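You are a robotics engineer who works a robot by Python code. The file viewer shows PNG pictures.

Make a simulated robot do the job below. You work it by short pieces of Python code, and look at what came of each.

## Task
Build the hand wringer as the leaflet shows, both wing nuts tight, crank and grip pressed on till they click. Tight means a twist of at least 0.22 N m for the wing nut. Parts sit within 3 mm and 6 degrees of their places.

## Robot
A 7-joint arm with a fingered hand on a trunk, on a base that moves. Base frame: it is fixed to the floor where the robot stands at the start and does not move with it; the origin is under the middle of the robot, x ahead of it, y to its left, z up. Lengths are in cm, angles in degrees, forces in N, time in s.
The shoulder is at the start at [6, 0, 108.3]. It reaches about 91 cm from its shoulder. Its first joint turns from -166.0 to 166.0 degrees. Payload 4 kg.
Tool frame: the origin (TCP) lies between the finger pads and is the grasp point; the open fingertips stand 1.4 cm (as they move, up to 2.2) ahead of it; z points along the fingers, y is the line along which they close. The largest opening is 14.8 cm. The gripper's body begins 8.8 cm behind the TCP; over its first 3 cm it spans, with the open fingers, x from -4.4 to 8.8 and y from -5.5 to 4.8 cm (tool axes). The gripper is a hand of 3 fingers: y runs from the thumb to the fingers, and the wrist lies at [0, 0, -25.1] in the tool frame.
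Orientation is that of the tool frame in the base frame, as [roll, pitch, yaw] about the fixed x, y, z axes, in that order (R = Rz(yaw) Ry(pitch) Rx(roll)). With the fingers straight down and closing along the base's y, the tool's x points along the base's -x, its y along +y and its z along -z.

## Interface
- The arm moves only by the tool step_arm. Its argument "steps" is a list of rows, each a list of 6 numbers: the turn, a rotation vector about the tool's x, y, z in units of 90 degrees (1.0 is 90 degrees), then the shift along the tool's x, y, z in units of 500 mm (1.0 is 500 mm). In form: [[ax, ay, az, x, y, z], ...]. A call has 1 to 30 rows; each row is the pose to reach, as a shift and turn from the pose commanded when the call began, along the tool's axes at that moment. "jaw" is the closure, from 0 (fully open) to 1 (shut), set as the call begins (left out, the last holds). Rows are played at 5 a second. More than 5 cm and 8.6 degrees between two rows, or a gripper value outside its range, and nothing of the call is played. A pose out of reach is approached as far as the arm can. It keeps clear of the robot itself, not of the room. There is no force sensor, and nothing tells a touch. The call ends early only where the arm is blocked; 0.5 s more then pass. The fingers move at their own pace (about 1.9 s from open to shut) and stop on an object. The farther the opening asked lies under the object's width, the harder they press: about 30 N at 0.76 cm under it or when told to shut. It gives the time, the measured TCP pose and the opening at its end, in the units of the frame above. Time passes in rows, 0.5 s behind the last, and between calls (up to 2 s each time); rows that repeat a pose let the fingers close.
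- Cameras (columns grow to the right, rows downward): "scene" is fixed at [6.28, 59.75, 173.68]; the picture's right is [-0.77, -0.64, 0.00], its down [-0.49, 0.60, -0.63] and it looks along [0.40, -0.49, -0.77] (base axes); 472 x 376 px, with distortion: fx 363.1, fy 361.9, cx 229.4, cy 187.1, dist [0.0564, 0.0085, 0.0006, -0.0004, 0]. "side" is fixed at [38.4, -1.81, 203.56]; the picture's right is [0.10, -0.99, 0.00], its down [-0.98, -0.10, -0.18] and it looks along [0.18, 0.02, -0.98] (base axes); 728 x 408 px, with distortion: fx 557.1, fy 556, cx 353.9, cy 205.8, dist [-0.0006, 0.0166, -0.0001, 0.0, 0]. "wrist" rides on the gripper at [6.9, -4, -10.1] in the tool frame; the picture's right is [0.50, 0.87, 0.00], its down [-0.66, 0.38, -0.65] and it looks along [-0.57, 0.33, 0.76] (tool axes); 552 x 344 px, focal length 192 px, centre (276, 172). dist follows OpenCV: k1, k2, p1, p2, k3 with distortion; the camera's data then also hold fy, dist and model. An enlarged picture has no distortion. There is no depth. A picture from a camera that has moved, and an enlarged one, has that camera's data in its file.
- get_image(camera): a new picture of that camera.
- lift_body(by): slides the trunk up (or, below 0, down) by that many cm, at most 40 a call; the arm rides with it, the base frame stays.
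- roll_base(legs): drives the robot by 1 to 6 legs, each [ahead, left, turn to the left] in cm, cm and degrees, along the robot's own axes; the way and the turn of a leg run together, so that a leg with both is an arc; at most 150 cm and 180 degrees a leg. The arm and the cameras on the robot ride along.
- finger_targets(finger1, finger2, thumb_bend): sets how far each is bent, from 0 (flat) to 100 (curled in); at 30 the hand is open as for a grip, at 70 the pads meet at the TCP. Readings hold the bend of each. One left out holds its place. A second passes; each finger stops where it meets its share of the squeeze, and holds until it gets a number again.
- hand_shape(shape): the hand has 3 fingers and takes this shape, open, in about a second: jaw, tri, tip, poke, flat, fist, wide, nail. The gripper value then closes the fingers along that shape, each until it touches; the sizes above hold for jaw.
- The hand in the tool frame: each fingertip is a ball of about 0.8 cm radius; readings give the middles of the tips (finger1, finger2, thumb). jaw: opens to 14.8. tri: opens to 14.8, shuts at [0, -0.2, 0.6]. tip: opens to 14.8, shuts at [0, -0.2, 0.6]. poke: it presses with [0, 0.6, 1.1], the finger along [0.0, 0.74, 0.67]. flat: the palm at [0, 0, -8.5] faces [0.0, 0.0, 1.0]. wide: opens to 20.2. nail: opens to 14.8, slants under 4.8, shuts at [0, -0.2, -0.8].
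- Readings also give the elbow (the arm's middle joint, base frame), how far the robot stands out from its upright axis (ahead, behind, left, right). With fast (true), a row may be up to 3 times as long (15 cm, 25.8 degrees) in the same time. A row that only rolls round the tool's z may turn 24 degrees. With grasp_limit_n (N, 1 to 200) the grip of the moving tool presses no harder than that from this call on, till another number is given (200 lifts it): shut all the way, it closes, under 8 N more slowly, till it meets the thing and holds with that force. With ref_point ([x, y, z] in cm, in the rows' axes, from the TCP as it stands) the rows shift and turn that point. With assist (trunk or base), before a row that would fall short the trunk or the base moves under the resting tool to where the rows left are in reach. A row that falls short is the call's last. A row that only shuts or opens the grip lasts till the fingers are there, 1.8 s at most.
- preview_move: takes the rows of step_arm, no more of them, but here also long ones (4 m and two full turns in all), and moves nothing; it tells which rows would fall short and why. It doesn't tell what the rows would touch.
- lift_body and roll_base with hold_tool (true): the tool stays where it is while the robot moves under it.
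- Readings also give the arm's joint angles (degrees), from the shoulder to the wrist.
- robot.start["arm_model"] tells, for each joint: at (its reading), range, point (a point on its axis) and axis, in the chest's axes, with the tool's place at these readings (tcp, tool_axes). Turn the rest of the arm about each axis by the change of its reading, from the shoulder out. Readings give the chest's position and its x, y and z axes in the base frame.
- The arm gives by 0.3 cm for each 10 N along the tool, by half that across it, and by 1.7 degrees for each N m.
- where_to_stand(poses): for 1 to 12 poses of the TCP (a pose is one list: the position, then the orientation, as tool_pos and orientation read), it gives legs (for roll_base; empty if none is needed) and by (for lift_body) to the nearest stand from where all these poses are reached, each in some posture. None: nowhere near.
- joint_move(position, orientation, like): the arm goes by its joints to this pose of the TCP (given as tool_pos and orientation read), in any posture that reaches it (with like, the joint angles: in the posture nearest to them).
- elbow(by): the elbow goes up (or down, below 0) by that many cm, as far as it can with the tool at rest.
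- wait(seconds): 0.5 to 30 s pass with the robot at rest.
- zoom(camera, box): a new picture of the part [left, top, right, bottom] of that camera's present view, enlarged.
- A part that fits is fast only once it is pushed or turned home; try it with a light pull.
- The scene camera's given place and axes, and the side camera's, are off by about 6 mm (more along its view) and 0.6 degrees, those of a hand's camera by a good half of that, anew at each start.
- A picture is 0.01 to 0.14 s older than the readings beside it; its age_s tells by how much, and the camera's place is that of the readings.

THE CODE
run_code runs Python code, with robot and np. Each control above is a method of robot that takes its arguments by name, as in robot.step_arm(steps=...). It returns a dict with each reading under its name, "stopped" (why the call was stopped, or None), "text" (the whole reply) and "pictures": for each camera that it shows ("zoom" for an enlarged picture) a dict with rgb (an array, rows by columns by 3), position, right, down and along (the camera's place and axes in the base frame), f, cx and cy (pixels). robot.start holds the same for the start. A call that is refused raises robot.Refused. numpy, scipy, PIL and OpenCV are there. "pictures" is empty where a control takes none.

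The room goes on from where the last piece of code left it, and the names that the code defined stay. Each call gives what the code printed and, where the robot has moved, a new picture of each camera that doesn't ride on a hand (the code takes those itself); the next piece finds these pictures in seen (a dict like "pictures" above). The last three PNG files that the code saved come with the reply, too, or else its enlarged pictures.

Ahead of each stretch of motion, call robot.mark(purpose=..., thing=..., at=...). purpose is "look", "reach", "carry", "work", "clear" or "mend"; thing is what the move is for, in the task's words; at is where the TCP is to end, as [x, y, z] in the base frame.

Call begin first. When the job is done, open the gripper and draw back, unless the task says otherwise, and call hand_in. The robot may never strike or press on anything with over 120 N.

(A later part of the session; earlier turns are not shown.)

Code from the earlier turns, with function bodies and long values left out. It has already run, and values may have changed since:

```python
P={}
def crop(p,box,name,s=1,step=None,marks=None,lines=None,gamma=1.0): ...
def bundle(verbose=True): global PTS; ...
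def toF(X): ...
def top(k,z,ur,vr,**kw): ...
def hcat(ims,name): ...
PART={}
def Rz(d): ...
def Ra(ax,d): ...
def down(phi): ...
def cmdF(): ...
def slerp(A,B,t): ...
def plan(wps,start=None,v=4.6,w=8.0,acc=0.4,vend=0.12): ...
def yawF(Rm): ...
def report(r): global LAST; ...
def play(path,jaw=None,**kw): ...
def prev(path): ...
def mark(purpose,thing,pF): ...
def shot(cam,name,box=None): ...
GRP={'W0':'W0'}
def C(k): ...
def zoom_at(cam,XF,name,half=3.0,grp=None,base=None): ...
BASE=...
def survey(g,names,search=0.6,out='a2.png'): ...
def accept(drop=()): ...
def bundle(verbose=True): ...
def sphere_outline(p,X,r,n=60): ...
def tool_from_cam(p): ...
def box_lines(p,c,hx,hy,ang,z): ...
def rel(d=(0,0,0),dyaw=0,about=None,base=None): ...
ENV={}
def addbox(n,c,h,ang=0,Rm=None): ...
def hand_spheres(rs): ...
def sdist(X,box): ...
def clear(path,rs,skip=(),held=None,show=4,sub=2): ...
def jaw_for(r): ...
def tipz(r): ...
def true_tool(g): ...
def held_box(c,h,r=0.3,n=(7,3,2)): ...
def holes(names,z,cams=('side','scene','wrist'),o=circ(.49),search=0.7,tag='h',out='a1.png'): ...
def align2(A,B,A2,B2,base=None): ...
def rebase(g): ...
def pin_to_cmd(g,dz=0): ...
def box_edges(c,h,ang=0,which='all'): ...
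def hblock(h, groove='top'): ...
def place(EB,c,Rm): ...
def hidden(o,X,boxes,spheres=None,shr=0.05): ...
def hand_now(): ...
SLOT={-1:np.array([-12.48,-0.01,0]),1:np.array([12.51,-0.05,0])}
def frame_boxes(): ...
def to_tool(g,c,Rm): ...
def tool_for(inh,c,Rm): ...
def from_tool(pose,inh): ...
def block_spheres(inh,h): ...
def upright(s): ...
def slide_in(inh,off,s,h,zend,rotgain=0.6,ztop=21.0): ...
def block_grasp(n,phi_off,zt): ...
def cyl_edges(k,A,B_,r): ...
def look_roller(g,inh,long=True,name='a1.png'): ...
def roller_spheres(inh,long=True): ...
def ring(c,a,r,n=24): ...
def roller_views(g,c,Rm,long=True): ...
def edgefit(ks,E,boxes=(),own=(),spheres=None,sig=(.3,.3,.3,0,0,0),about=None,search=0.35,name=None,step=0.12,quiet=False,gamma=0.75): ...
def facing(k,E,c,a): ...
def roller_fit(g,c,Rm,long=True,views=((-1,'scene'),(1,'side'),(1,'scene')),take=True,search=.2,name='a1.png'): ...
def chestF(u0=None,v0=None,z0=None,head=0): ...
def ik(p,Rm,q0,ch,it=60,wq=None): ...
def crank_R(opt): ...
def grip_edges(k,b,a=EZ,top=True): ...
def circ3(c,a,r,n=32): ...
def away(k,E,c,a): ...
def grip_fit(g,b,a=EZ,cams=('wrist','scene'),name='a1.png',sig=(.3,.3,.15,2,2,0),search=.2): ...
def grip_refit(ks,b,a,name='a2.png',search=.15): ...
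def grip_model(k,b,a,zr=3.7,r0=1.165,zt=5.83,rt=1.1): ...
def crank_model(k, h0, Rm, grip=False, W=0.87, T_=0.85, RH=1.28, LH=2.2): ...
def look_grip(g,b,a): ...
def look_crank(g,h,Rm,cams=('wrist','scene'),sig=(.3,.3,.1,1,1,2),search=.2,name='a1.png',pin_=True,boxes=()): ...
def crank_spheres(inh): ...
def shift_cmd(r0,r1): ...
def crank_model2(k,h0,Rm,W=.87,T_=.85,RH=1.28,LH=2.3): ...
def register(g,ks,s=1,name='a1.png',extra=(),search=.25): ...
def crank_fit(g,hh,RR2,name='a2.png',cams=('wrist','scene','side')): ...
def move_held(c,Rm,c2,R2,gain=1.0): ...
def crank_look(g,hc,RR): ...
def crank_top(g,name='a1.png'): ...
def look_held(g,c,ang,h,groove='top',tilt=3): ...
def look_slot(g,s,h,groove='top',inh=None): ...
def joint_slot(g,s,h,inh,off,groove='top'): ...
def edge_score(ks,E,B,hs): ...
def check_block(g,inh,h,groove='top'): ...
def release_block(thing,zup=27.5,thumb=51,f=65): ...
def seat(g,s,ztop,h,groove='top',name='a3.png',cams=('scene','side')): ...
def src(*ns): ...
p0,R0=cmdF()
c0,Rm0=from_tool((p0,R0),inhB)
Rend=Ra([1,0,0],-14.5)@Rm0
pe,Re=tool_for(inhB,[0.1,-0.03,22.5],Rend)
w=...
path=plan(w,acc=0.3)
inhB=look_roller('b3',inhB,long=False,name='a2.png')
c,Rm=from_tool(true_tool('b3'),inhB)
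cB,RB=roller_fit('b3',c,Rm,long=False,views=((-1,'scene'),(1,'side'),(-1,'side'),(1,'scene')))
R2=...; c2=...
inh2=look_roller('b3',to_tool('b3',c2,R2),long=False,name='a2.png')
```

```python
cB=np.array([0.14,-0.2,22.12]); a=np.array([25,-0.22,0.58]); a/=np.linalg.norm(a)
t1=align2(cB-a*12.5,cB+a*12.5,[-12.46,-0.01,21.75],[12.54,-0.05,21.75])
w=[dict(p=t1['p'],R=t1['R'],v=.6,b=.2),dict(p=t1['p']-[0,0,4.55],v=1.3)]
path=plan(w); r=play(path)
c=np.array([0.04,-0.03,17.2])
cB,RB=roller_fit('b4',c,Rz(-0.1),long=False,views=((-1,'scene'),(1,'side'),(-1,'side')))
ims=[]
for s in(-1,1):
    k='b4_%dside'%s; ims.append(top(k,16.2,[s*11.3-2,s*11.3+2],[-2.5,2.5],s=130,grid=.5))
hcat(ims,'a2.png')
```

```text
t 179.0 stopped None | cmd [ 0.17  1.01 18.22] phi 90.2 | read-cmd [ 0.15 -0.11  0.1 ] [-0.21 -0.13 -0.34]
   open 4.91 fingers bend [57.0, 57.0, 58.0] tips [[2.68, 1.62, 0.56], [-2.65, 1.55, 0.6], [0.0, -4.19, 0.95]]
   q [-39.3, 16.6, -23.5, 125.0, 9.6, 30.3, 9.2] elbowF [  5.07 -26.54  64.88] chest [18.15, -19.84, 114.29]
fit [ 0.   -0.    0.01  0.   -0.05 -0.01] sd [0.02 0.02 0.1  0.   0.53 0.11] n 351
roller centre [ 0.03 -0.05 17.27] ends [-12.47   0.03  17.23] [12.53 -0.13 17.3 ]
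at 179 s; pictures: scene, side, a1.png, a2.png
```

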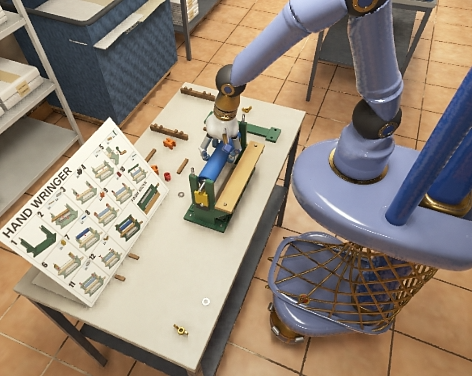

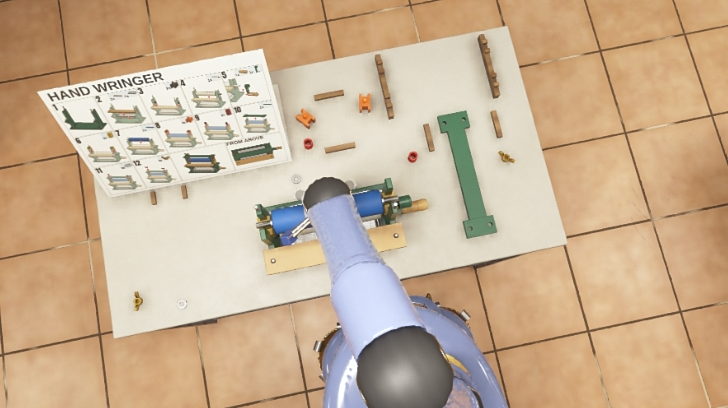

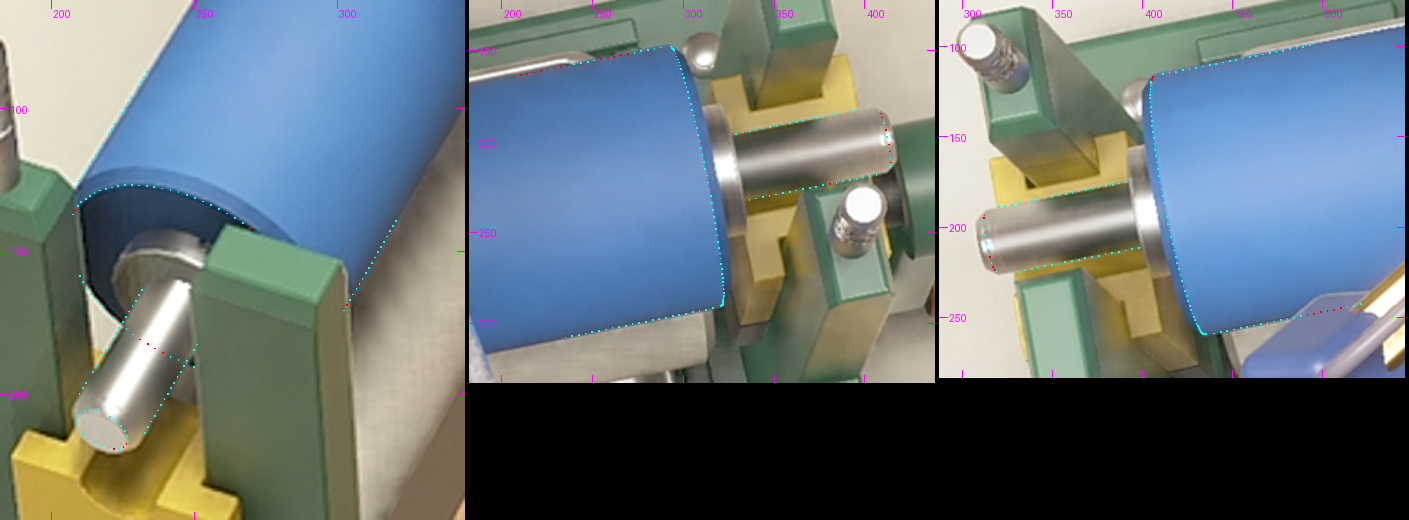

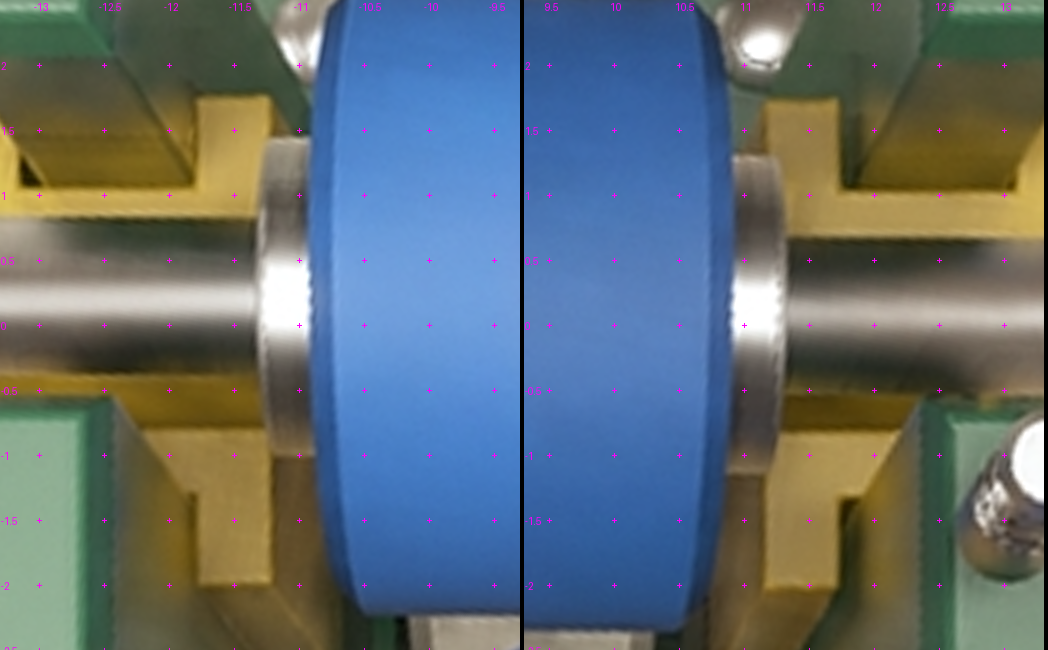

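```python
t=rel([-0.04,0.02,-0.3],dyaw=0.25); w=[dict(p=t['p'],R=t['R'],v=.4,b=.1),dict(p=t['p']-[0,0,1.45],v=.4)]
r=play(plan(w))
cB,RB=roller_fit('b5',np.array([0,-0.03,15.6]),Rz(-0.1),long=False,views=((-1,'scene'),(1,'side'),(-1,'side')))
ims=[]
for s in(-1,1):
    k='b5_%dside'%s; ims.append(top(k,15.6,[s*11.3-2,s*11.3+2],[-2.5,2.5],s=130,grid=.5))
hcat(ims,'a2.png')
```

```text
t 180.1 stopped None | cmd [ 0.13  1.03 16.47] phi 90.4 | read-cmd [0.21 0.   0.19] [-0.1  -0.23 -0.09]
   open 4.91 fingers bend [57.0, 57.0, 58.0] tips [[2.68, 1.62, 0.56], [-2.65, 1.55, 0.6], [0.0, -4.19, 0.95]]
   q [-38.2, 18.7, -22.1, 125.6, 11.1, 27.6, 7.5] elbowF [  4.54 -25.56  64.47] chest [18.14, -19.84, 114.3]
fit [ 0.   -0.01  0.02 -0.   -0.14 -0.02] sd [0.02 0.02 0.11 0.   0.57 0.12] n 306
roller centre [-0.08 -0.06 15.72] ends [-12.58  -0.1   15.61] [12.42 -0.01 15.84]
at 180 s; pictures: scene, side, a1.png, a2.png
```

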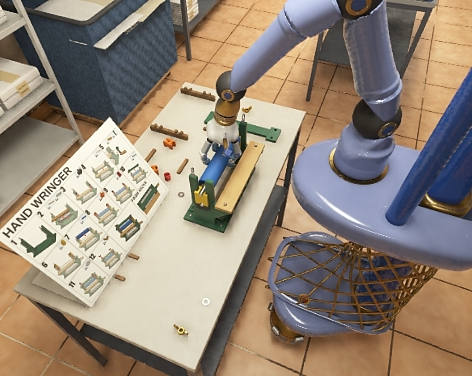

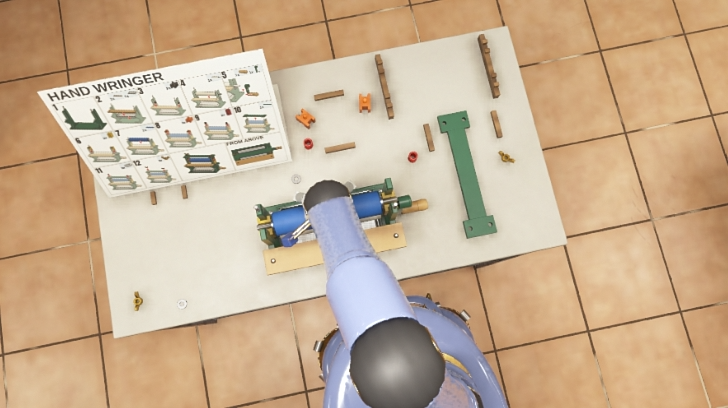

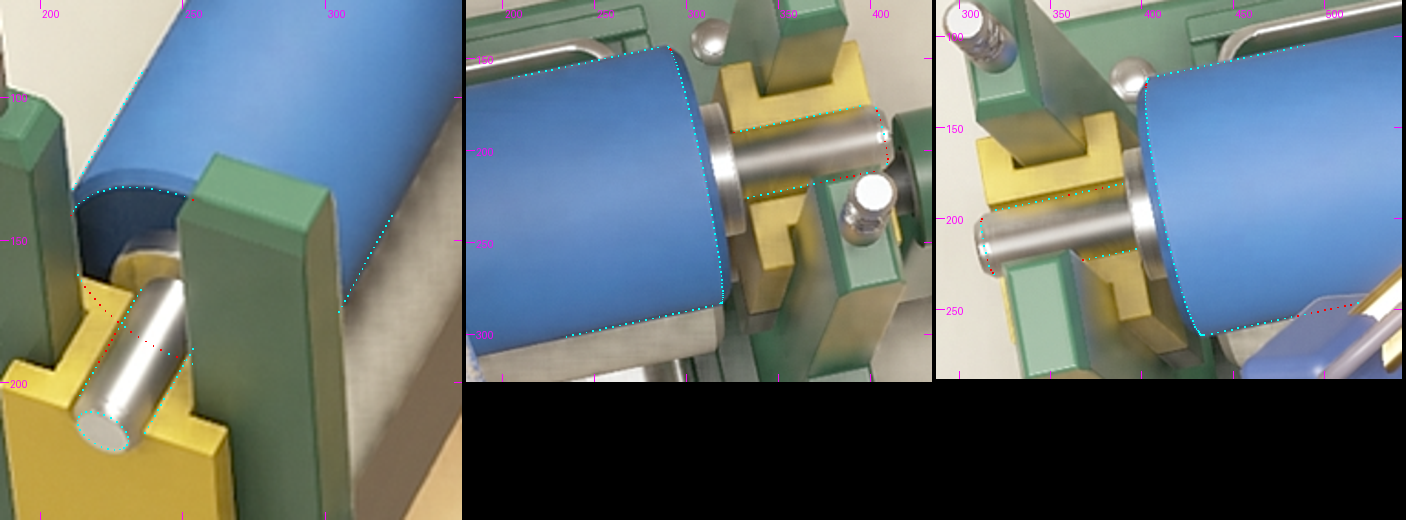

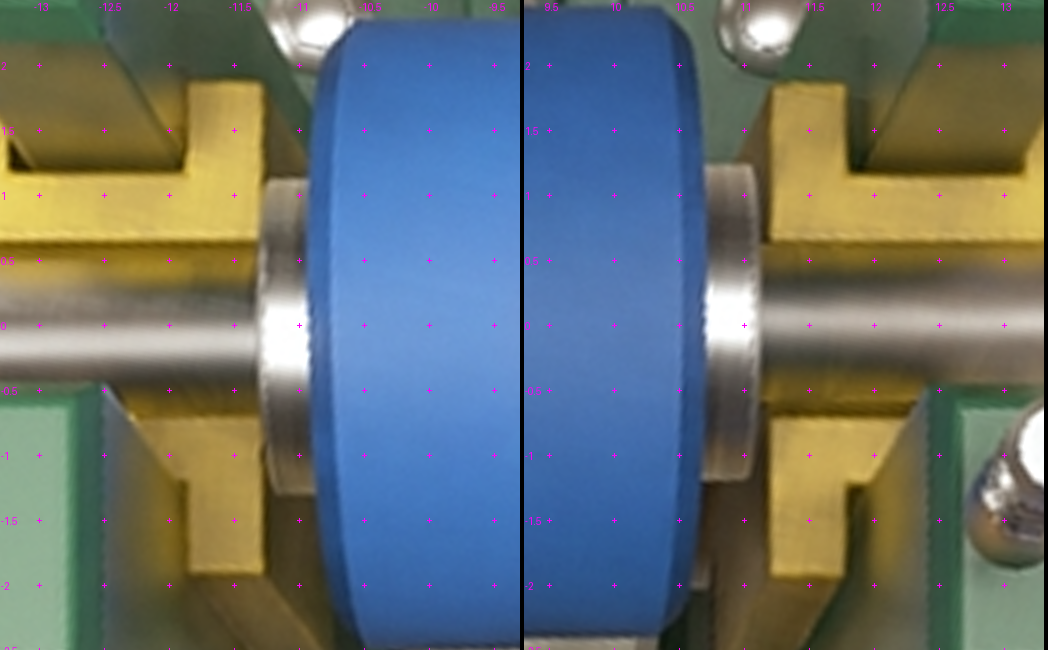

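```python
addbox('blue',[0,-0.03,15.6],[10.65,1.9,1.9]); 
def cyl_sd(X,z0,r,hu):
    q=np.c_[np.abs(X[:,0])-hu,np.hypot(X[:,1]+0.03,X[:,2]-z0)-r]; return np.linalg.norm(np.maximum(q,0),axis=1)+np.minimum(q.max(1),0)
def blue_gap(pose,rs):
    S,N=hand_spheres(rs); X=pose[0]+S[:,:3]@pose[1].T; e=cyl_sd(X,15.6,2.37,10.6)-S[:,3]; return round(float(e.min()),2),N[e.argmin()]
ims=[]
for n in('org2','org1'):
    c=toF(PTS[n]); zoom_at('side',c,'o_'+n+'s',half=4,base=BASE['side']); ks=['o_'+n+'s']
    if n=='org2': zoom_at('scene',c,'o_'+n+'c',half=4,base=BASE['scene']); ks.append('o_'+n+'c')
    c[2]=2.3; Rm=Rz(PART[n][1]); E,B=place(hblock(2.29,'bot'),c,Rm)
    x=edgefit(ks,E,own=B,sig=(.15,.15,.03,0,0,2),about=c,search=.15,name='a1.png' if n=='org2' else 'a2.png'); print(n,c+x[:3],PART[n][1]+x[5])
g,Rg=block_grasp('org2',90,2.15); print(g,yawF(Rg))
p0,R0=cmdF(); pre=g+[0,0,4.3]
w=[dict(p=p0+[0,0,.05],v=.03,b=0),dict(p=p0+[0,0,5.5],v=2.2,b=2.5),dict(p=[7,15,19],R=slerp(R0,Rg,.55),b=7),dict(p=pre+[0,0,4],R=Rg,b=3),dict(p=pre,v=2.5)]
path=plan(w); clear(path,5.0,show=6); prev(path); print([blue_gap(x,5.0) for x in path[:10]])
```

```text
fit [ 0.01 -0.   -0.01 -0.   -0.    0.3 ] sd [0.01 0.02 0.02 0.   0.   0.35] n 514
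org2 [13.24 26.03  2.29] 79.56427013313188
fit [-0.   -0.    0.   -0.    0.   -0.15] sd [0.01 0.02 0.03 0.   0.   0.48] n 244
org1 [-0.84 25.06  2.3 ] -50.90152398805068
[11.76 26.32  2.15] 168.96720933151659
clear: [('blue', (0.53, 'f1', 0)), ('board', (1.56, 'th', 0)), ('rackL', (1.92, 'th', 15)), ('white', (1.96, 'th', 0)), ('org2peg', (2.89, 'th', 15)), ('org2', (3.38, 'th', 15))] | max wrist dist 63.8
16 rows; every row is in reach
fingertips at the last pose, as now bent (base frame): [[81.6, 2.7, 86.1], [87.0, 3.3, 86.1], [85.0, -2.7, 85.7]]
[(0.44, 'f1'), (0.52, 'f1'), (0.79, 'th'), (1.88, 'th'), (1.56, 'th'), (0.99, 'th'), (2.01, 'th'), (3.92, 'th'), (6.27, 'th'), (8.91, 'th')]
at 180 s; pictures: scene, side, a1.png, a2.png
```

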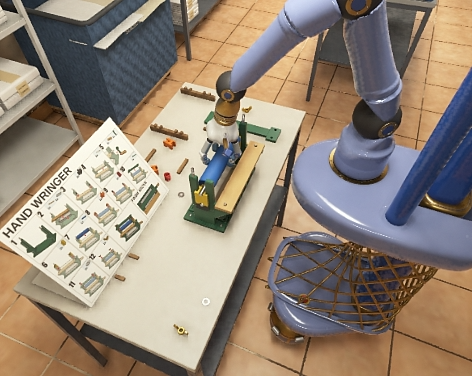

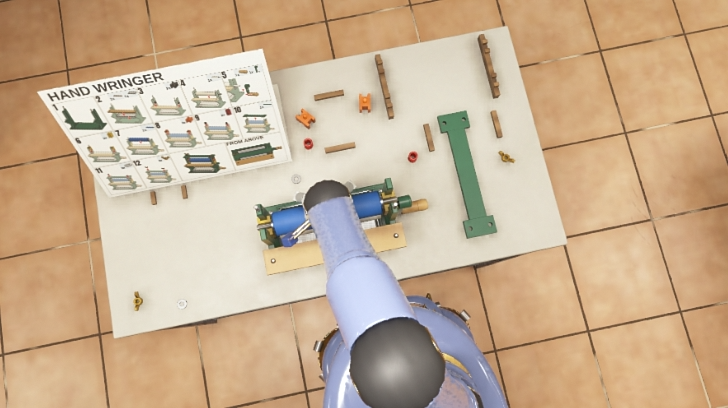

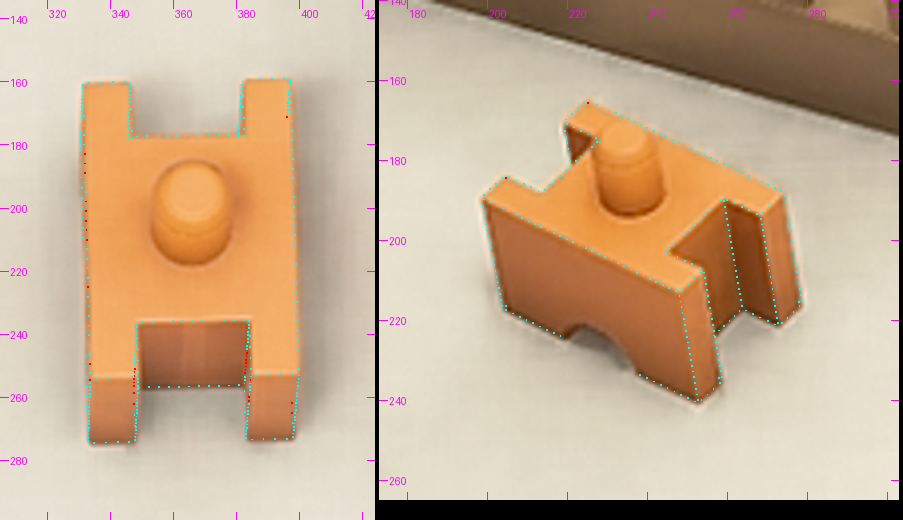

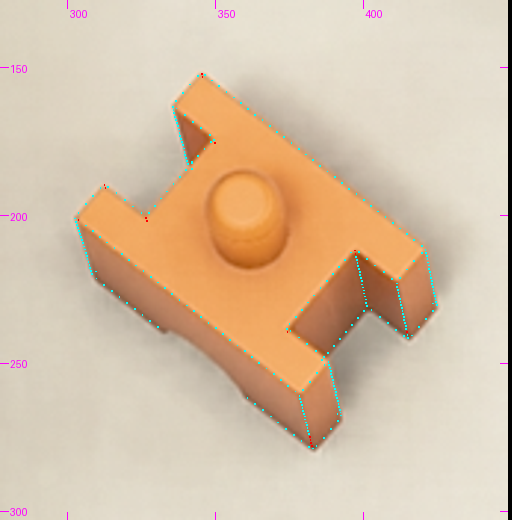

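```python
PART['org2']=(PART['org2'][0],79.5); g,Rg=block_grasp('org2',90,2.15); g=g+Rg[:,1]*0.1; pre=g+[0,0,4.3]
p0,R0=cmdF(); up=p0+[0,1.0,6.0]
mark('clear','blue roller',up)
path=[(p0,R0)]*3+plan([dict(p=p0+[0,0,2.5],v=1.5,b=1),dict(p=up,v=2.5)],vend=.3)
r=play(path,jaw=jaw_for(5.0))
mark('reach','right orange block',g)
r=robot.finger_targets(finger1=65.5,finger2=65.5,thumb_bend=52); report(r)
w=[dict(p=[6.5,15,20],R=slerp(R0,Rg,.55),b=7),dict(p=pre+[0,0,4],R=Rg,b=3),dict(p=pre,v=2.5)]
path=plan(w); clear(path,(1.7,1.7,4.2),show=4); print([blue_gap(x,(1.7,1.7,4.2)) for x in path[:6]])
r=play(path,grasp_limit_n=10)
shot('wrist','o1'); GRP['o1']='o1'; pin_to_cmd('o1'); c=np.array([13.24,26.03,2.29])
zoom_at('wrist',c-[0,0,1],'o1z',half=4,grp='o1',base=P['o1'])
E,B=place(hblock(2.29,'bot'),c,Rz(79.5)); x=edgefit(['o1z'],E,own=B,spheres=hand_now(),sig=(.3,.3,.1,0,0,2),about=c,search=.3,name='a1.png')
crop('o1',[0,0,552,344],'a2.png',s=2)
```

```text
t 183.1 stopped None | cmd [ 0.13  2.03 22.47] phi 90.4 | read-cmd [ 0.13 -0.06 -0.1 ] [-0.21 -0.13 -0.19]
   open 8.51 jaw bend [47.0, 47.0, 47.0] tips [[4.37, 2.51, 0.65], [-4.29, 2.53, 0.62], [-0.02, -5.12, 0.56]]
   q [-39.9, 12.9, -24.5, 120.2, 6.2, 38.3, 11.1] elbowF [  6.36 -28.06  66.09] chest [18.13, -19.85, 114.29]
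t 184.4 stopped None | cmd [ 0.13  2.03 22.47] phi 90.4 | read-cmd [ 0.11 -0.11 -0.1 ] [-0.21 -0.13 -0.19]
   open 3.84 fingers bend [64.0, 64.0, 52.0] tips [[1.65, 0.8, 0.62], [-1.63, 0.91, 0.52], [0.07, -4.21, 0.6]]
   q [-40.0, 12.9, -24.5, 120.3, 6.1, 38.3, 11.2] elbowF [  6.36 -28.06  66.09] chest [18.13, -19.85, 114.29]
clear: [('blue', (2.17, 'th', 2)), ('org2peg', (2.23, 'th', 12)), ('rackL', (2.42, 'th', 12)), ('org2', (2.93, 'f1', 12))] | max wrist dist 63.8
[(2.45, 'th'), (2.03, 'th'), (2.21, 'th'), (3.43, 'th'), (5.18, 'th'), (7.27, 'th')]
t 187.4 stopped None | cmd [11.66 26.34  6.45] phi 169.2 | read-cmd [0.17 0.03 0.17] [-0.41 -0.02 -0.13]
   open 3.76 fingers bend [65.0, 65.0, 52.0] tips [[1.65, 0.8, 0.62], [-1.55, 0.91, 0.6], [0.07, -4.21, 0.6]]
   q [-2.4, 70.7, -5.3, 44.1, 5.4, 65.7, -80.9] elbowF [11.07 -4.65 41.59] chest [18.14, -19.85, 114.27]
fit [-0.19  0.1   0.03 -0.   -0.    0.2 ] sd [0.01 0.04 0.07 0.   0.   0.37] n 260
at 187 s; pictures: scene, side, a1.png, a2.png
```

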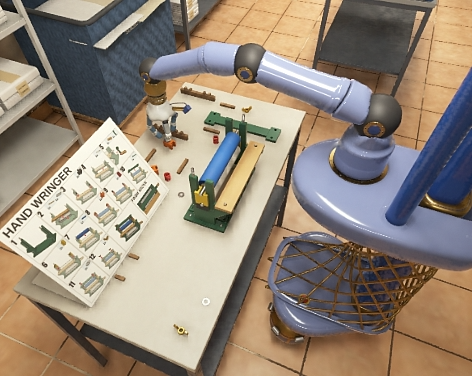

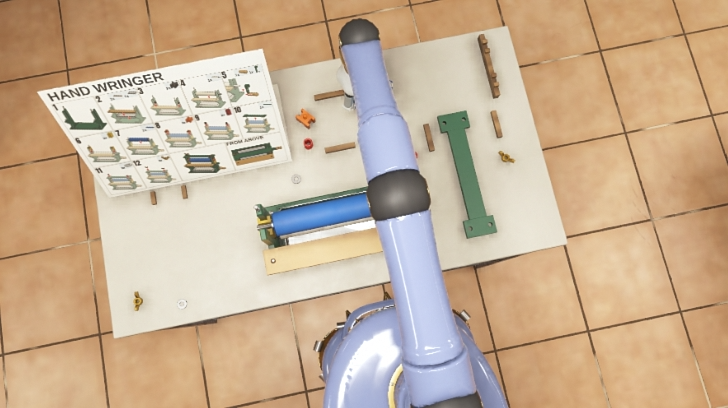

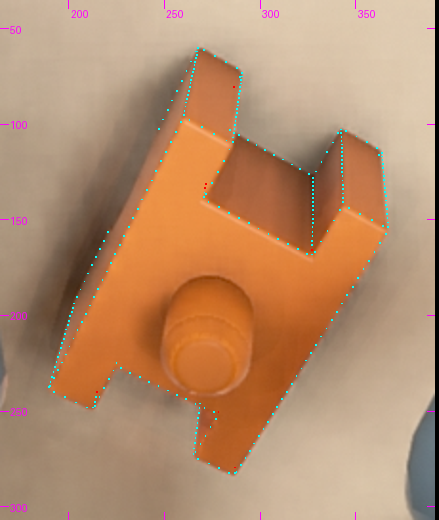

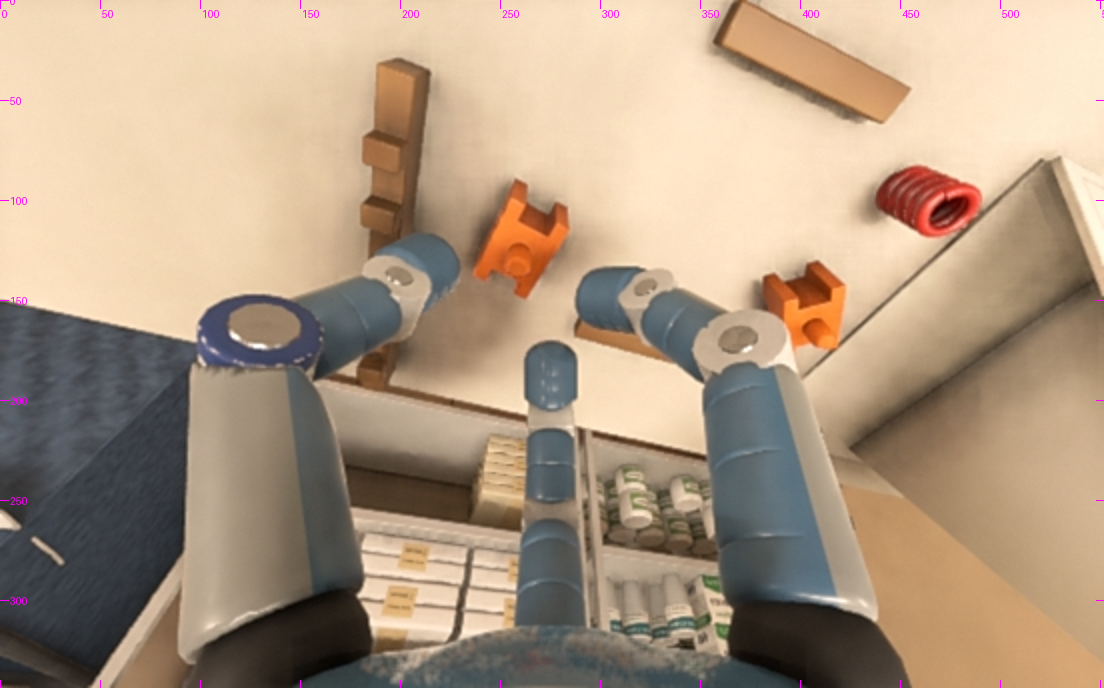

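```python
c=c+[x[0],x[1],0]; g=c+Rg[:,1]*1.6; g[2]=2.13
w=[dict(p=g+[0,0,2.5],v=1.5,b=.5),dict(p=g+[0,0,.25],v=1.2,b=.2),dict(p=g-Rg[:,1]*.35,v=.4)]
path=plan(w); clear(path,(1.8,1.8,4.2),show=4); r=play(path)
r=robot.finger_targets(thumb_bend=66); report(r)
INH=look_held('o2',c,79.6,2.29,'bot')
```

```text
clear: [('org2', (0.13, 'f1', 4)), ('table', (0.71, 'f1', 4)), ('rackL', (0.79, 'th', 4)), ('org2peg', (1.01, 'th', 1))] | max wrist dist 64.1
t 188.8 stopped None | cmd [11.82 26.36  2.13] phi 169.2 | read-cmd [ 0.09 -0.06 -0.01] [-0.12 -0.08 -0.33]
   open 3.76 fingers bend [65.0, 65.0, 52.0] tips [[1.65, 0.8, 0.62], [-1.55, 0.91, 0.6], [0.07, -4.21, 0.6]]
   q [-2.0, 75.6, -4.9, 41.9, 5.3, 62.8, -80.8] elbowF [11.56 -3.71 38.8 ] chest [18.15, -19.85, 114.27]
t 190.1 stopped None | cmd [11.82 26.36  2.13] phi 169.2 | read-cmd [ 0.09 -0.07  0.02] [-0.12 -0.08 -0.33]
   open 2.61 fingers bend [64.0, 64.0, 62.0] tips [[1.56, 1.08, 0.63], [-1.47, 1.11, 0.57], [-0.01, -2.69, 0.98]]
   q [-2.1, 75.6, -4.9, 41.9, 5.3, 62.8, -80.8] elbowF [11.56 -3.71 38.8 ] chest [18.14, -19.85, 114.27]
fit [ 0.   -0.01  0.02 -0.05 -0.03  0.  ] sd [0.03 0.05 0.08 1.08 0.9  0.67] n 149
in hand [ 0.02 -0.84 -0.21] tilt in F [-0.14  0.45]
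at 190 s; pictures: scene, side, a1.png
```

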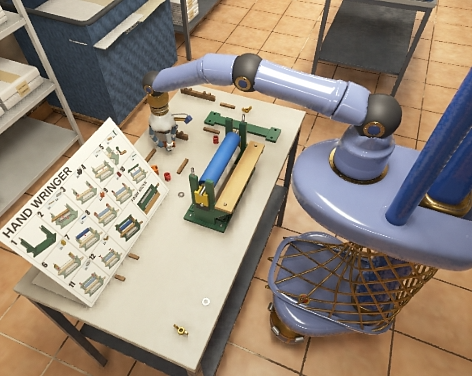

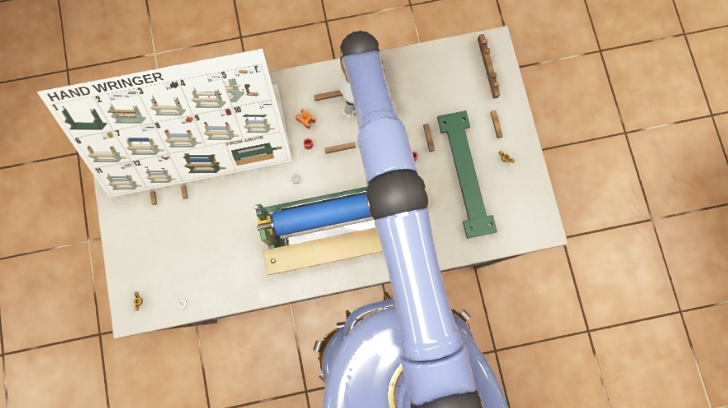

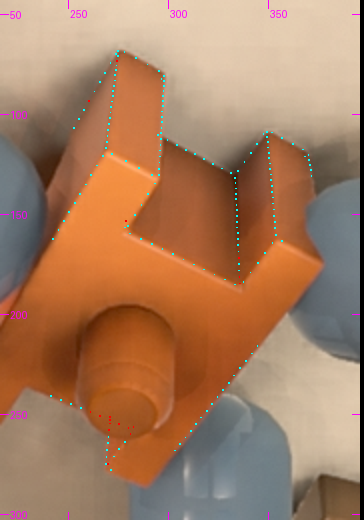

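```python
ENV.pop('org2',None); ENV.pop('org2peg',None); h=2.29
p0,R0=cmdF(); pe,Re=tool_for(INH,SLOT[1]+[-0.08,0,21.65+h],Rz(90))
w=[dict(p=p0+[0,0,4],v=2.0,b=2),dict(p=[11.7,17,21],R=slerp(R0,Re,.6),b=6),dict(p=pe+[0,4.5,3.2],R=Re,b=2.5),dict(p=pe+[0,0,1.6],v=2.2,b=1),dict(p=pe,v=1.0)]
path=plan(w); clear(path,(1.85,1.85,2.7),held=block_spheres(INH,h),show=5)
mark('carry','right orange block',pe-[0,0,4.7])
r=play(path)
inh,off=look_slot('o3',1,h,'bot',INH); inh=joint_slot('o3',1,h,inh,off,'bot')
```

```text
clear: [('studR', (0.37, 'held', 12)), ('postFR', (0.65, 'held', 12)), ('postBR', (0.68, 'held', 12)), ('table', (1.41, 'held', 0)), ('rackL', (2.26, 'th', 0))] | max wrist dist 64.0
t 193.1 stopped None | cmd [11.59 -0.04 23.73] phi -179.7 | read-cmd [ 0.15 -0.15 -0.01] [-0.27  0.05  0.14]
   open 2.45 fingers bend [64.0, 64.0, 63.0] tips [[1.47, 1.02, 0.78], [-1.5, 1.01, 0.7], [0.0, -2.66, 0.88]]
   q [-3.8, 10.9, -3.5, 118.1, 1.2, 51.1, -90.9] elbowF [ 11.6  -27.34  66.5 ] chest [18.22, -19.76, 114.18]
fit [-0.   -0.    0.    0.16  0.39  0.18] sd [0.03 0.04 0.07 1.18 1.09 0.68] n 123
fit [-0.05  0.07 -0.02  0.    0.    0.  ] sd [0.02 0.04 0.1  0.   0.   0.  ] n 239
block bottom rel. slot [-0.15 -0.06 21.67] rot [0.31 1.82 0.86] | scene check [-0.1   0.01 -0.05]
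  start -0.25 [-0.09 -0.14 21.87] score 2.914
  start 0 [-0.19 -0.02 21.56] score 3.239
  start 0.25 [-0.19 -0.02 21.56] score 3.218
joint: bottom rel. slot [-0.19 -0.02 21.56] rot [-0.06  1.96  1.16]
at 193 s; pictures: scene, side, a2.png, a1.png
```

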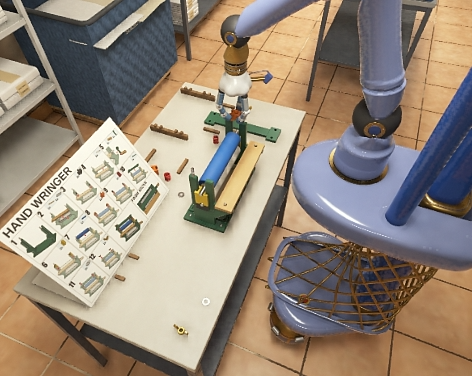

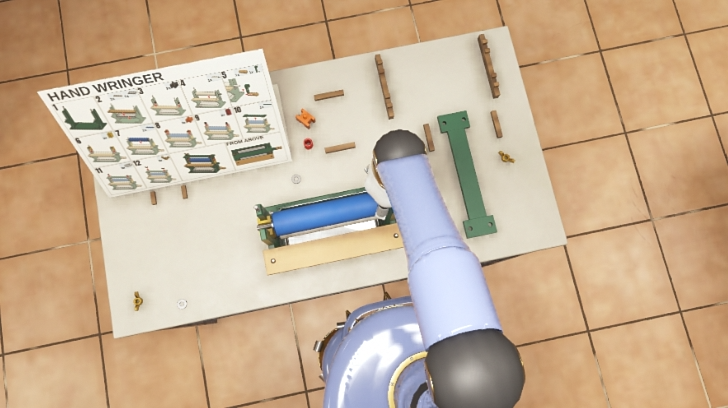

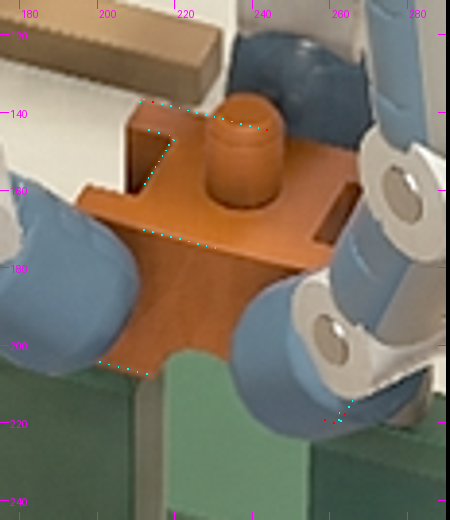

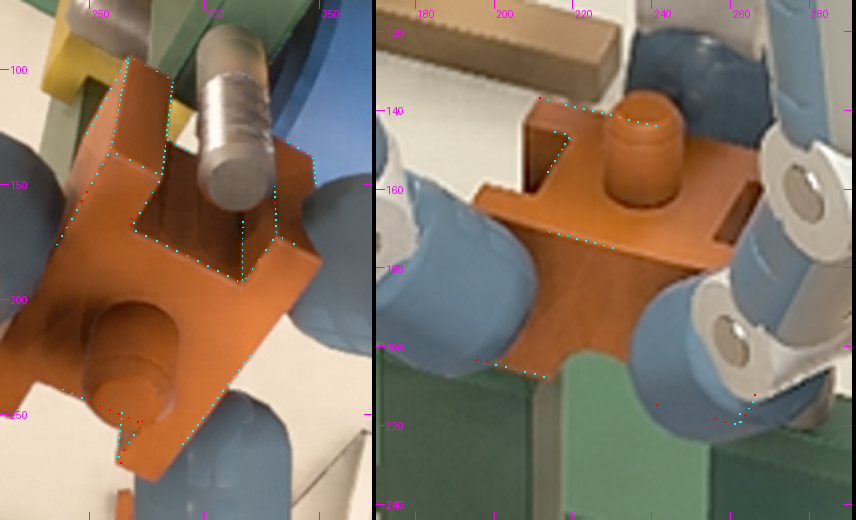

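```python
true_tool_last=true_tool('o3'); w=slide_in(inh,off,1,h,19.25,0.7)
path=plan(w); print(blue_gap(path[-1],(1.8,1.8,2.7))); r=play(path)
check_block('o4',inh,h,'bot')
```

```text
(0.22, 'f1')
t 194.7 stopped None | cmd [11.72 -0.   19.25] phi 179.2 | read-cmd [ 0.11 -0.11  0.07] [-0.41  0.03 -0.11]
   open 2.4 fingers bend [64.0, 64.0, 63.0] tips [[1.47, 1.02, 0.78], [-1.5, 1.2, 0.76], [0.0, -2.66, 0.88]]
   q [-4.4, 15.6, -3.4, 121.1, -0.3, 43.4, -88.0] elbowF [ 11.13 -24.8   65.19] chest [18.2, -19.75, 114.18]
fit [ 0.01 -0.03  0.06  0.01  0.08  0.03] sd [0.06 0.1  0.18 1.83 1.23 1.53] n 64
at 195 s; pictures: scene, side, a1.png, a2.png
```

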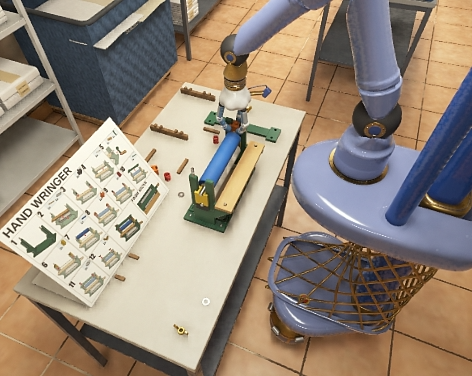

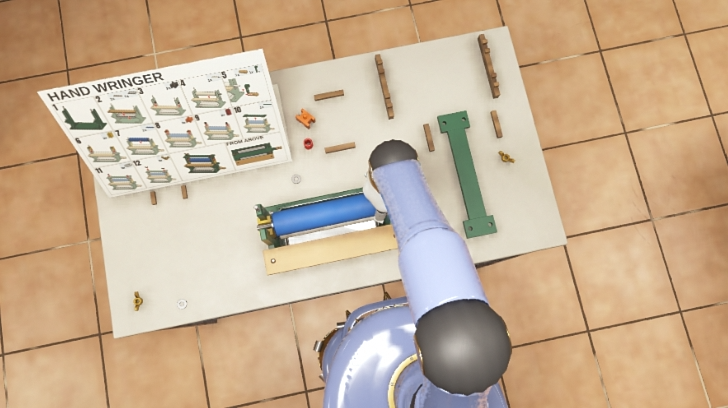

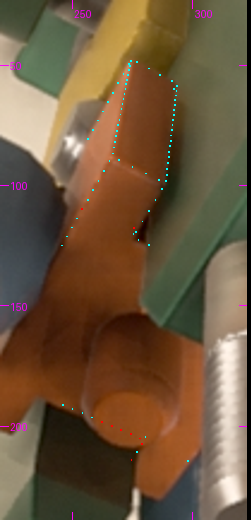

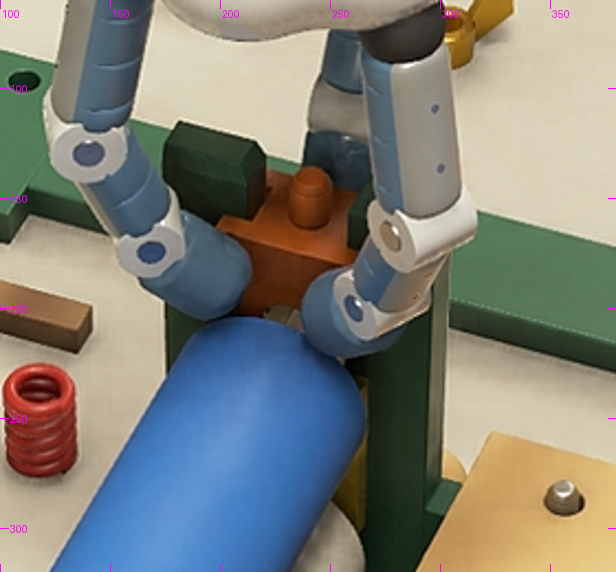

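```python
c1=np.array([-0.84,25.06,2.3]); ang1=-50.9
def org_grasp(lean,lean2=0,zb=1.55):
    R_=down(ang1-0.3+270); R_=Ra(R_[:,1],-lean)@R_ if (Ra(R_[:,1],-lean)@R_)[:,2]@R_[:,0]<0 else Ra(R_[:,1],lean)@R_
    ball=np.array([c1[0],c1[1],zb]); return ball+R_[:,1]*1.6-R_[:,2]*0.6,R_
for lean in(10,15,20,25):
    g,Rg=org_grasp(lean); print(lean,g,Rg[:,2])
    clear([(g-Rg[:,2]*d,Rg) for d in(8,6,4,2,0)],(1.7,1.7,4.2),show=5)
```

```text
10 [-2.02 23.98  2.14] [-0.11  0.14 -0.98]
clear: [('leaf', (-0.08, 'palm', 4)), ('org1', (0.27, 'f2', 4)), ('table', (0.47, 'f1', 4)), ('spr1', (0.75, 'f1', 4)), ('org1peg', (1.01, 'th', 4))] | max wrist dist 59.4
15 [-1.99 23.94  2.13] [-0.16  0.2  -0.97]
clear: [('org1', (0.28, 'f1', 4)), ('table', (0.35, 'f1', 4)), ('leaf', (0.39, 'f2', 2)), ('spr1', (0.45, 'f1', 4)), ('org1peg', (1.01, 'th', 4))] | max wrist dist 57.5
20 [-1.96 23.9   2.11] [-0.21  0.27 -0.94]
clear: [('spr1', (0.14, 'f1', 4)), ('table', (0.23, 'f1', 4)), ('org1', (0.28, 'f1', 4)), ('leaf', (0.76, 'f2', 2)), ('org1peg', (1.02, 'th', 4))] | max wrist dist 55.8
25 [-1.93 23.86  2.09] [-0.26  0.33 -0.91]
clear: [('spr1', (-0.16, 'f1', 4)), ('table', (0.11, 'f1', 4)), ('org1', (0.28, 'f1', 4)), ('org1peg', (1.02, 'th', 4)), ('leaf', (1.05, 'f2', 3))] | max wrist dist 54.2
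at 195 s; pictures: none, as the robot has not moved
```

```python
shot('side','n3s',[235,30,345,185]); shot('scene','n3c',[95,105,200,215])
A_=np.array([-5.68,16,0.35]);B_=np.array([-5.68,31.1,26.4])
x=edgefit(['n3s','n3c'],[(A_,B_)],sig=(.3,.3,.3,1,1,1),search=.4,name='a1.png')
def gaps(pose,rs):
    S,N=hand_spheres(rs); X=pose[0]+S[:,:3]@pose[1].T; rr=S[:,3]
    q=np.c_[np.hypot(X[:,0]+1.3,X[:,1]-19.06)-.85,X[:,2]-2.5]; sp=np.linalg.norm(np.maximum(q,0),axis=1)-.2-rr
    lf=sdist(X,ENV['leaf'])-rr
    return sp.min(),lf.min(),(X[:,2]-rr).min(),N[lf.argmin()]
def org_grasp(ly,lx,zb=1.55):
    R_=down(ang1-0.3+270); R_=R_@Ra([0,1,0],-ly)@Ra([1,0,0],-lx)
    ball=np.array([c1[0],c1[1],zb]); return ball+R_[:,1]*1.6-R_[:,2]*0.6,R_
for ly in(8,11,14,17):
    for lx in(0,4,8):
        g,Rg=org_grasp(ly,lx,1.55)
        G=[gaps((g+[0,0,d]+np.array([1,0,0])*max(0,d-3.2)*1.0-Rg[:,2]*[1,1,0]*d*0,Rg),(1.7,1.7,4.2)) for d in(0,1,2,3.2,5,7)]
        print(ly,lx,Rg[:,2],'spr %.2f'%G[0][0],'table %.2f'%G[0][2],'leaf',[(round(a[1],2),a[3]) for a in G])
```

```text
fit [-0.02 -0.05  0.03  0.   -0.04  0.02] sd [0.02 0.15 0.26 0.23 0.51 0.87] n 487
8 0 [-0.09  0.11 -0.99] spr 1.00 table 0.53 leaf [(np.float64(-0.34), 'palm'), (np.float64(-0.2), 'palm'), (np.float64(-0.18), 'f2'), (np.float64(-0.48), 'f2'), (np.float64(1.16), 'f2'), (np.float64(3.01), 'f2')]
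8 4 [-0.14  0.06 -0.99] spr 1.05 table 0.55 leaf [(np.float64(0.26), 'palm'), (np.float64(0.29), 'palm'), (np.float64(0.35), 'f2'), (np.float64(0.07), 'f2'), (np.float64(1.59), 'f2'), (np.float64(3.33), 'f2')]
8 8 [-0.19  0.02 -0.98] spr 1.10 table 0.37 leaf [(np.float64(0.87), 'palm'), (np.float64(0.87), 'palm'), (np.float64(0.93), 'f2'), (np.float64(0.66), 'f2'), (np.float64(2.02), 'f2'), (np.float64(3.63), 'f2')]
11 0 [-0.12  0.15 -0.98] spr 0.82 table 0.45 leaf [(np.float64(0.06), 'palm'), (np.float64(0.12), 'f2'), (np.float64(-0.13), 'f2'), (np.float64(-0.22), 'f2'), (np.float64(1.36), 'f2'), (np.float64(3.17), 'f2')]
11 4 [-0.17  0.1  -0.98] spr 0.98 table 0.55 leaf [(np.float64(0.62), 'palm'), (np.float64(0.67), 'f2'), (np.float64(0.44), 'f2'), (np.float64(0.28), 'f2'), (np.float64(1.73), 'f2'), (np.float64(3.46), 'f2')]
11 8 [-0.23  0.06 -0.97] spr 1.05 table 0.37 leaf [(np.float64(1.23), 'palm'), (np.float64(1.26), 'f2'), (np.float64(1.03), 'f2'), (np.float64(0.8), 'f2'), (np.float64(2.11), 'f2'), (np.float64(3.77), 'f2')]
14 0 [-0.15  0.19 -0.97] spr 0.64 table 0.37 leaf [(np.float64(0.45), 'f2'), (np.float64(0.21), 'f2'), (np.float64(0.15), 'f2'), (np.float64(-0.02), 'f2'), (np.float64(1.49), 'f2'), (np.float64(3.32), 'f2')]
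14 4 [-0.21  0.14 -0.97] spr 0.86 table 0.54 leaf [(np.float64(1.01), 'f2'), (np.float64(0.79), 'f2'), (np.float64(0.65), 'f2'), (np.float64(0.47), 'f2'), (np.float64(1.86), 'f2'), (np.float64(3.62), 'f2')]
14 8 [-0.26  0.1  -0.96] spr 0.97 table 0.38 leaf [(np.float64(1.6), 'f2'), (np.float64(1.38), 'f2'), (np.float64(1.17), 'f2'), (np.float64(0.92), 'f2'), (np.float64(2.22), 'f2'), (np.float64(3.93), 'f2')]
17 0 [-0.18  0.23 -0.96] spr 0.45 table 0.30 leaf [(np.float64(0.56), 'f2'), (np.float64(0.47), 'f2'), (np.float64(0.29), 'f2'), (np.float64(0.14), 'f2'), (np.float64(1.66), 'f2'), (np.float64(3.49), 'f2')]
17 4 [-0.24  0.18 -0.95] spr 0.67 table 0.46 leaf [(np.float64(1.14), 'f2'), (np.float64(0.98), 'f2'), (np.float64(0.8), 'f2'), (np.float64(0.58), 'f2'), (np.float64(1.99), 'f2'), (np.float64(3.79), 'f2')]
17 8 [-0.29  0.14 -0.95] spr 0.90 table 0.38 leaf [(np.float64(1.74), 'f2'), (np.float64(1.5), 'f2'), (np.float64(1.3), 'f2'), (np.float64(1.03), 'f2'), (np.float64(2.3), 'f2'), (np.float64(4.11), 'f2')]
at 195 s; pictures: a1.png
```

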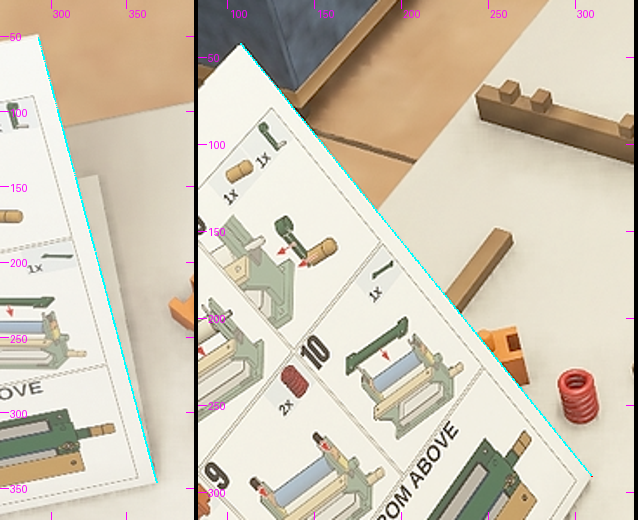

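```python
g,Rg=org_grasp(13,4,1.6); xh=np.array([np.cos(np.radians(ang1)),np.sin(np.radians(ang1)),0]); sl=np.array([0,0,1.])+xh*0.42
print([np.round(gaps((g+sl*d,Rg),(1.7,1.7,4.2))[:3],2) for d in(0,1,2,3,4.3,6)])
p0,R0=cmdF(); release_block('right orange block',zup=25.5,thumb=52,f=65.5)
zoom_at('scene',SLOT[1]+[0,0,18],'o5c',half=5,base=BASE['scene']); crop('o5c',[100,60,380,320],'a1.png',s=2.2)
shot('wrist','o5'); GRP['o5']='o5'; pin_to_cmd('o5'); zoom_at('wrist',SLOT[1]+[0,0,17.9],'o5z',half=4,grp='o5',base=P['o5'])
E,B=place(hblock(h,'bot'),SLOT[1]+[0,0,17.9],Rz(90)); x=edgefit(['o5z','o5c'],E,boxes=frame_boxes(),own=B,spheres=hand_now(),sig=(.1,.1,.4,1,1,1),search=.2,name='a2.png')
```

```text
[array([0.95, 0.89, 0.6 ]), array([0.76, 0.89, 1.6 ]), array([0.95, 0.91, 2.6 ]), array([1.43, 0.92, 3.6 ]), array([2.42, 0.96, 4.9 ]), array([3.99, 1.34, 6.6 ])]
t 195.7 stopped None | cmd [11.72 -0.   19.25] phi 179.2 | read-cmd [ 0.07 -0.12  0.06] [-0.41  0.03 -0.11]
   open 4.02 fingers bend [64.0, 64.0, 53.0] tips [[1.52, 1.13, 0.6], [-1.52, 1.07, 0.63], [-0.04, -4.2, 0.76]]
   q [-4.4, 15.6, -3.4, 121.2, -0.2, 43.4, -88.0] elbowF [ 11.13 -24.8   65.19] chest [18.2, -19.73, 114.18]
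fit [ 0.    0.02 -0.11  0.01  0.2  -0.31] sd [0.02 0.04 0.06 0.91 0.81 0.58] n 78
at 196 s; pictures: scene, side, a1.png, a2.png
```

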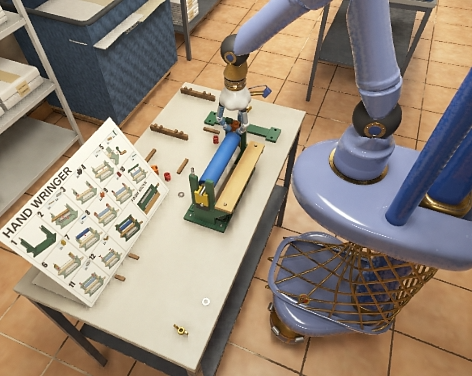

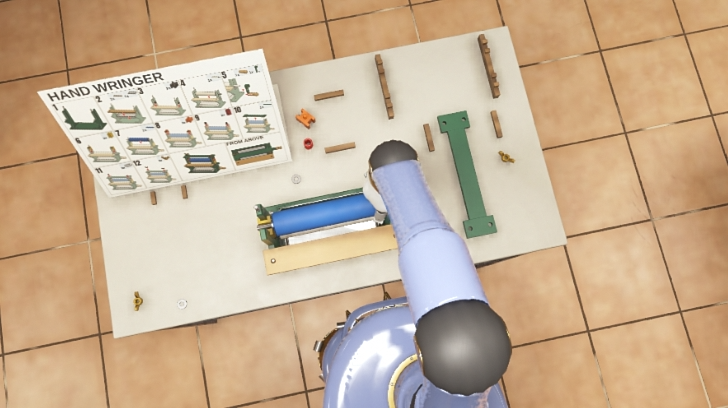

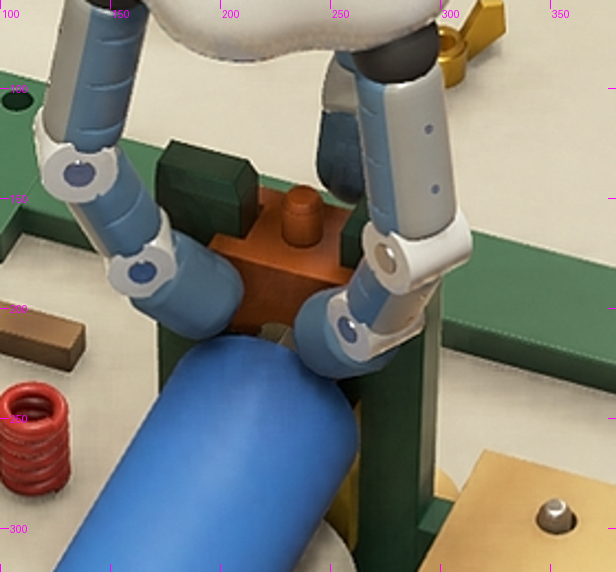

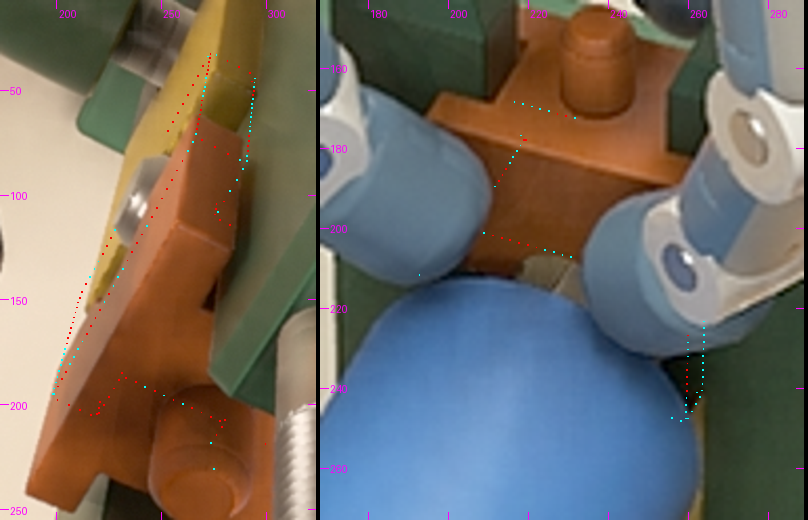

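```python
p0,R0=cmdF(); yv=R0[:,1]
w=[dict(p=p0+yv*0.5+[0,0,.1],v=.35,b=.05),dict(p=p0+yv*0.65+[0,0,.4],v=.3,b=.1),dict(p=p0+yv*0.8+[0,0,4.2],v=2.5)]
path=plan(w,vend=.3); clear(path,(1.85,1.85,4.2),show=4,skip=('blue',)); print([blue_gap(x,(1.85,1.85,4.2))[0] for x in path]); r=play(path)
x=seat('oR',1,17.9,h,'bot',name='a1.png',cams=('scene',))
shot('wrist','o6'); crop('o6',[100,0,452,250],'a2.png',s=3)
```

```text
clear: [('postBR', (0.4, 'f2', 0)), ('postFR', (0.45, 'f1', 0)), ('studR', (0.69, 'f1', 0)), ('yelR', (2.33, 'f1', 0))] | max wrist dist 40.0
[0.26, 0.37, 0.77, 2.42, 4.18]
t 197.2 stopped None | cmd [10.92  0.01 23.43] phi 179.2 | read-cmd [ 0.08 -0.04  0.15] [-0.11  0.03 -0.31]
   open 3.89 fingers bend [65.0, 65.0, 52.0] tips [[1.49, 1.02, 0.63], [-1.49, 0.92, 0.62], [0.08, -4.29, 0.59]]
   q [-5.2, 11.1, -3.0, 118.3, -0.7, 50.5, -86.5] elbowF [ 11.27 -27.41  66.34] chest [18.22, -19.76, 114.18]
fit [ 0.    0.01  0.11  0.13 -0.05 -0.1 ] sd [0.09 0.04 0.1  0.84 0.89 0.84] n 113
at 197 s; pictures: scene, side, a1.png, a2.png
```

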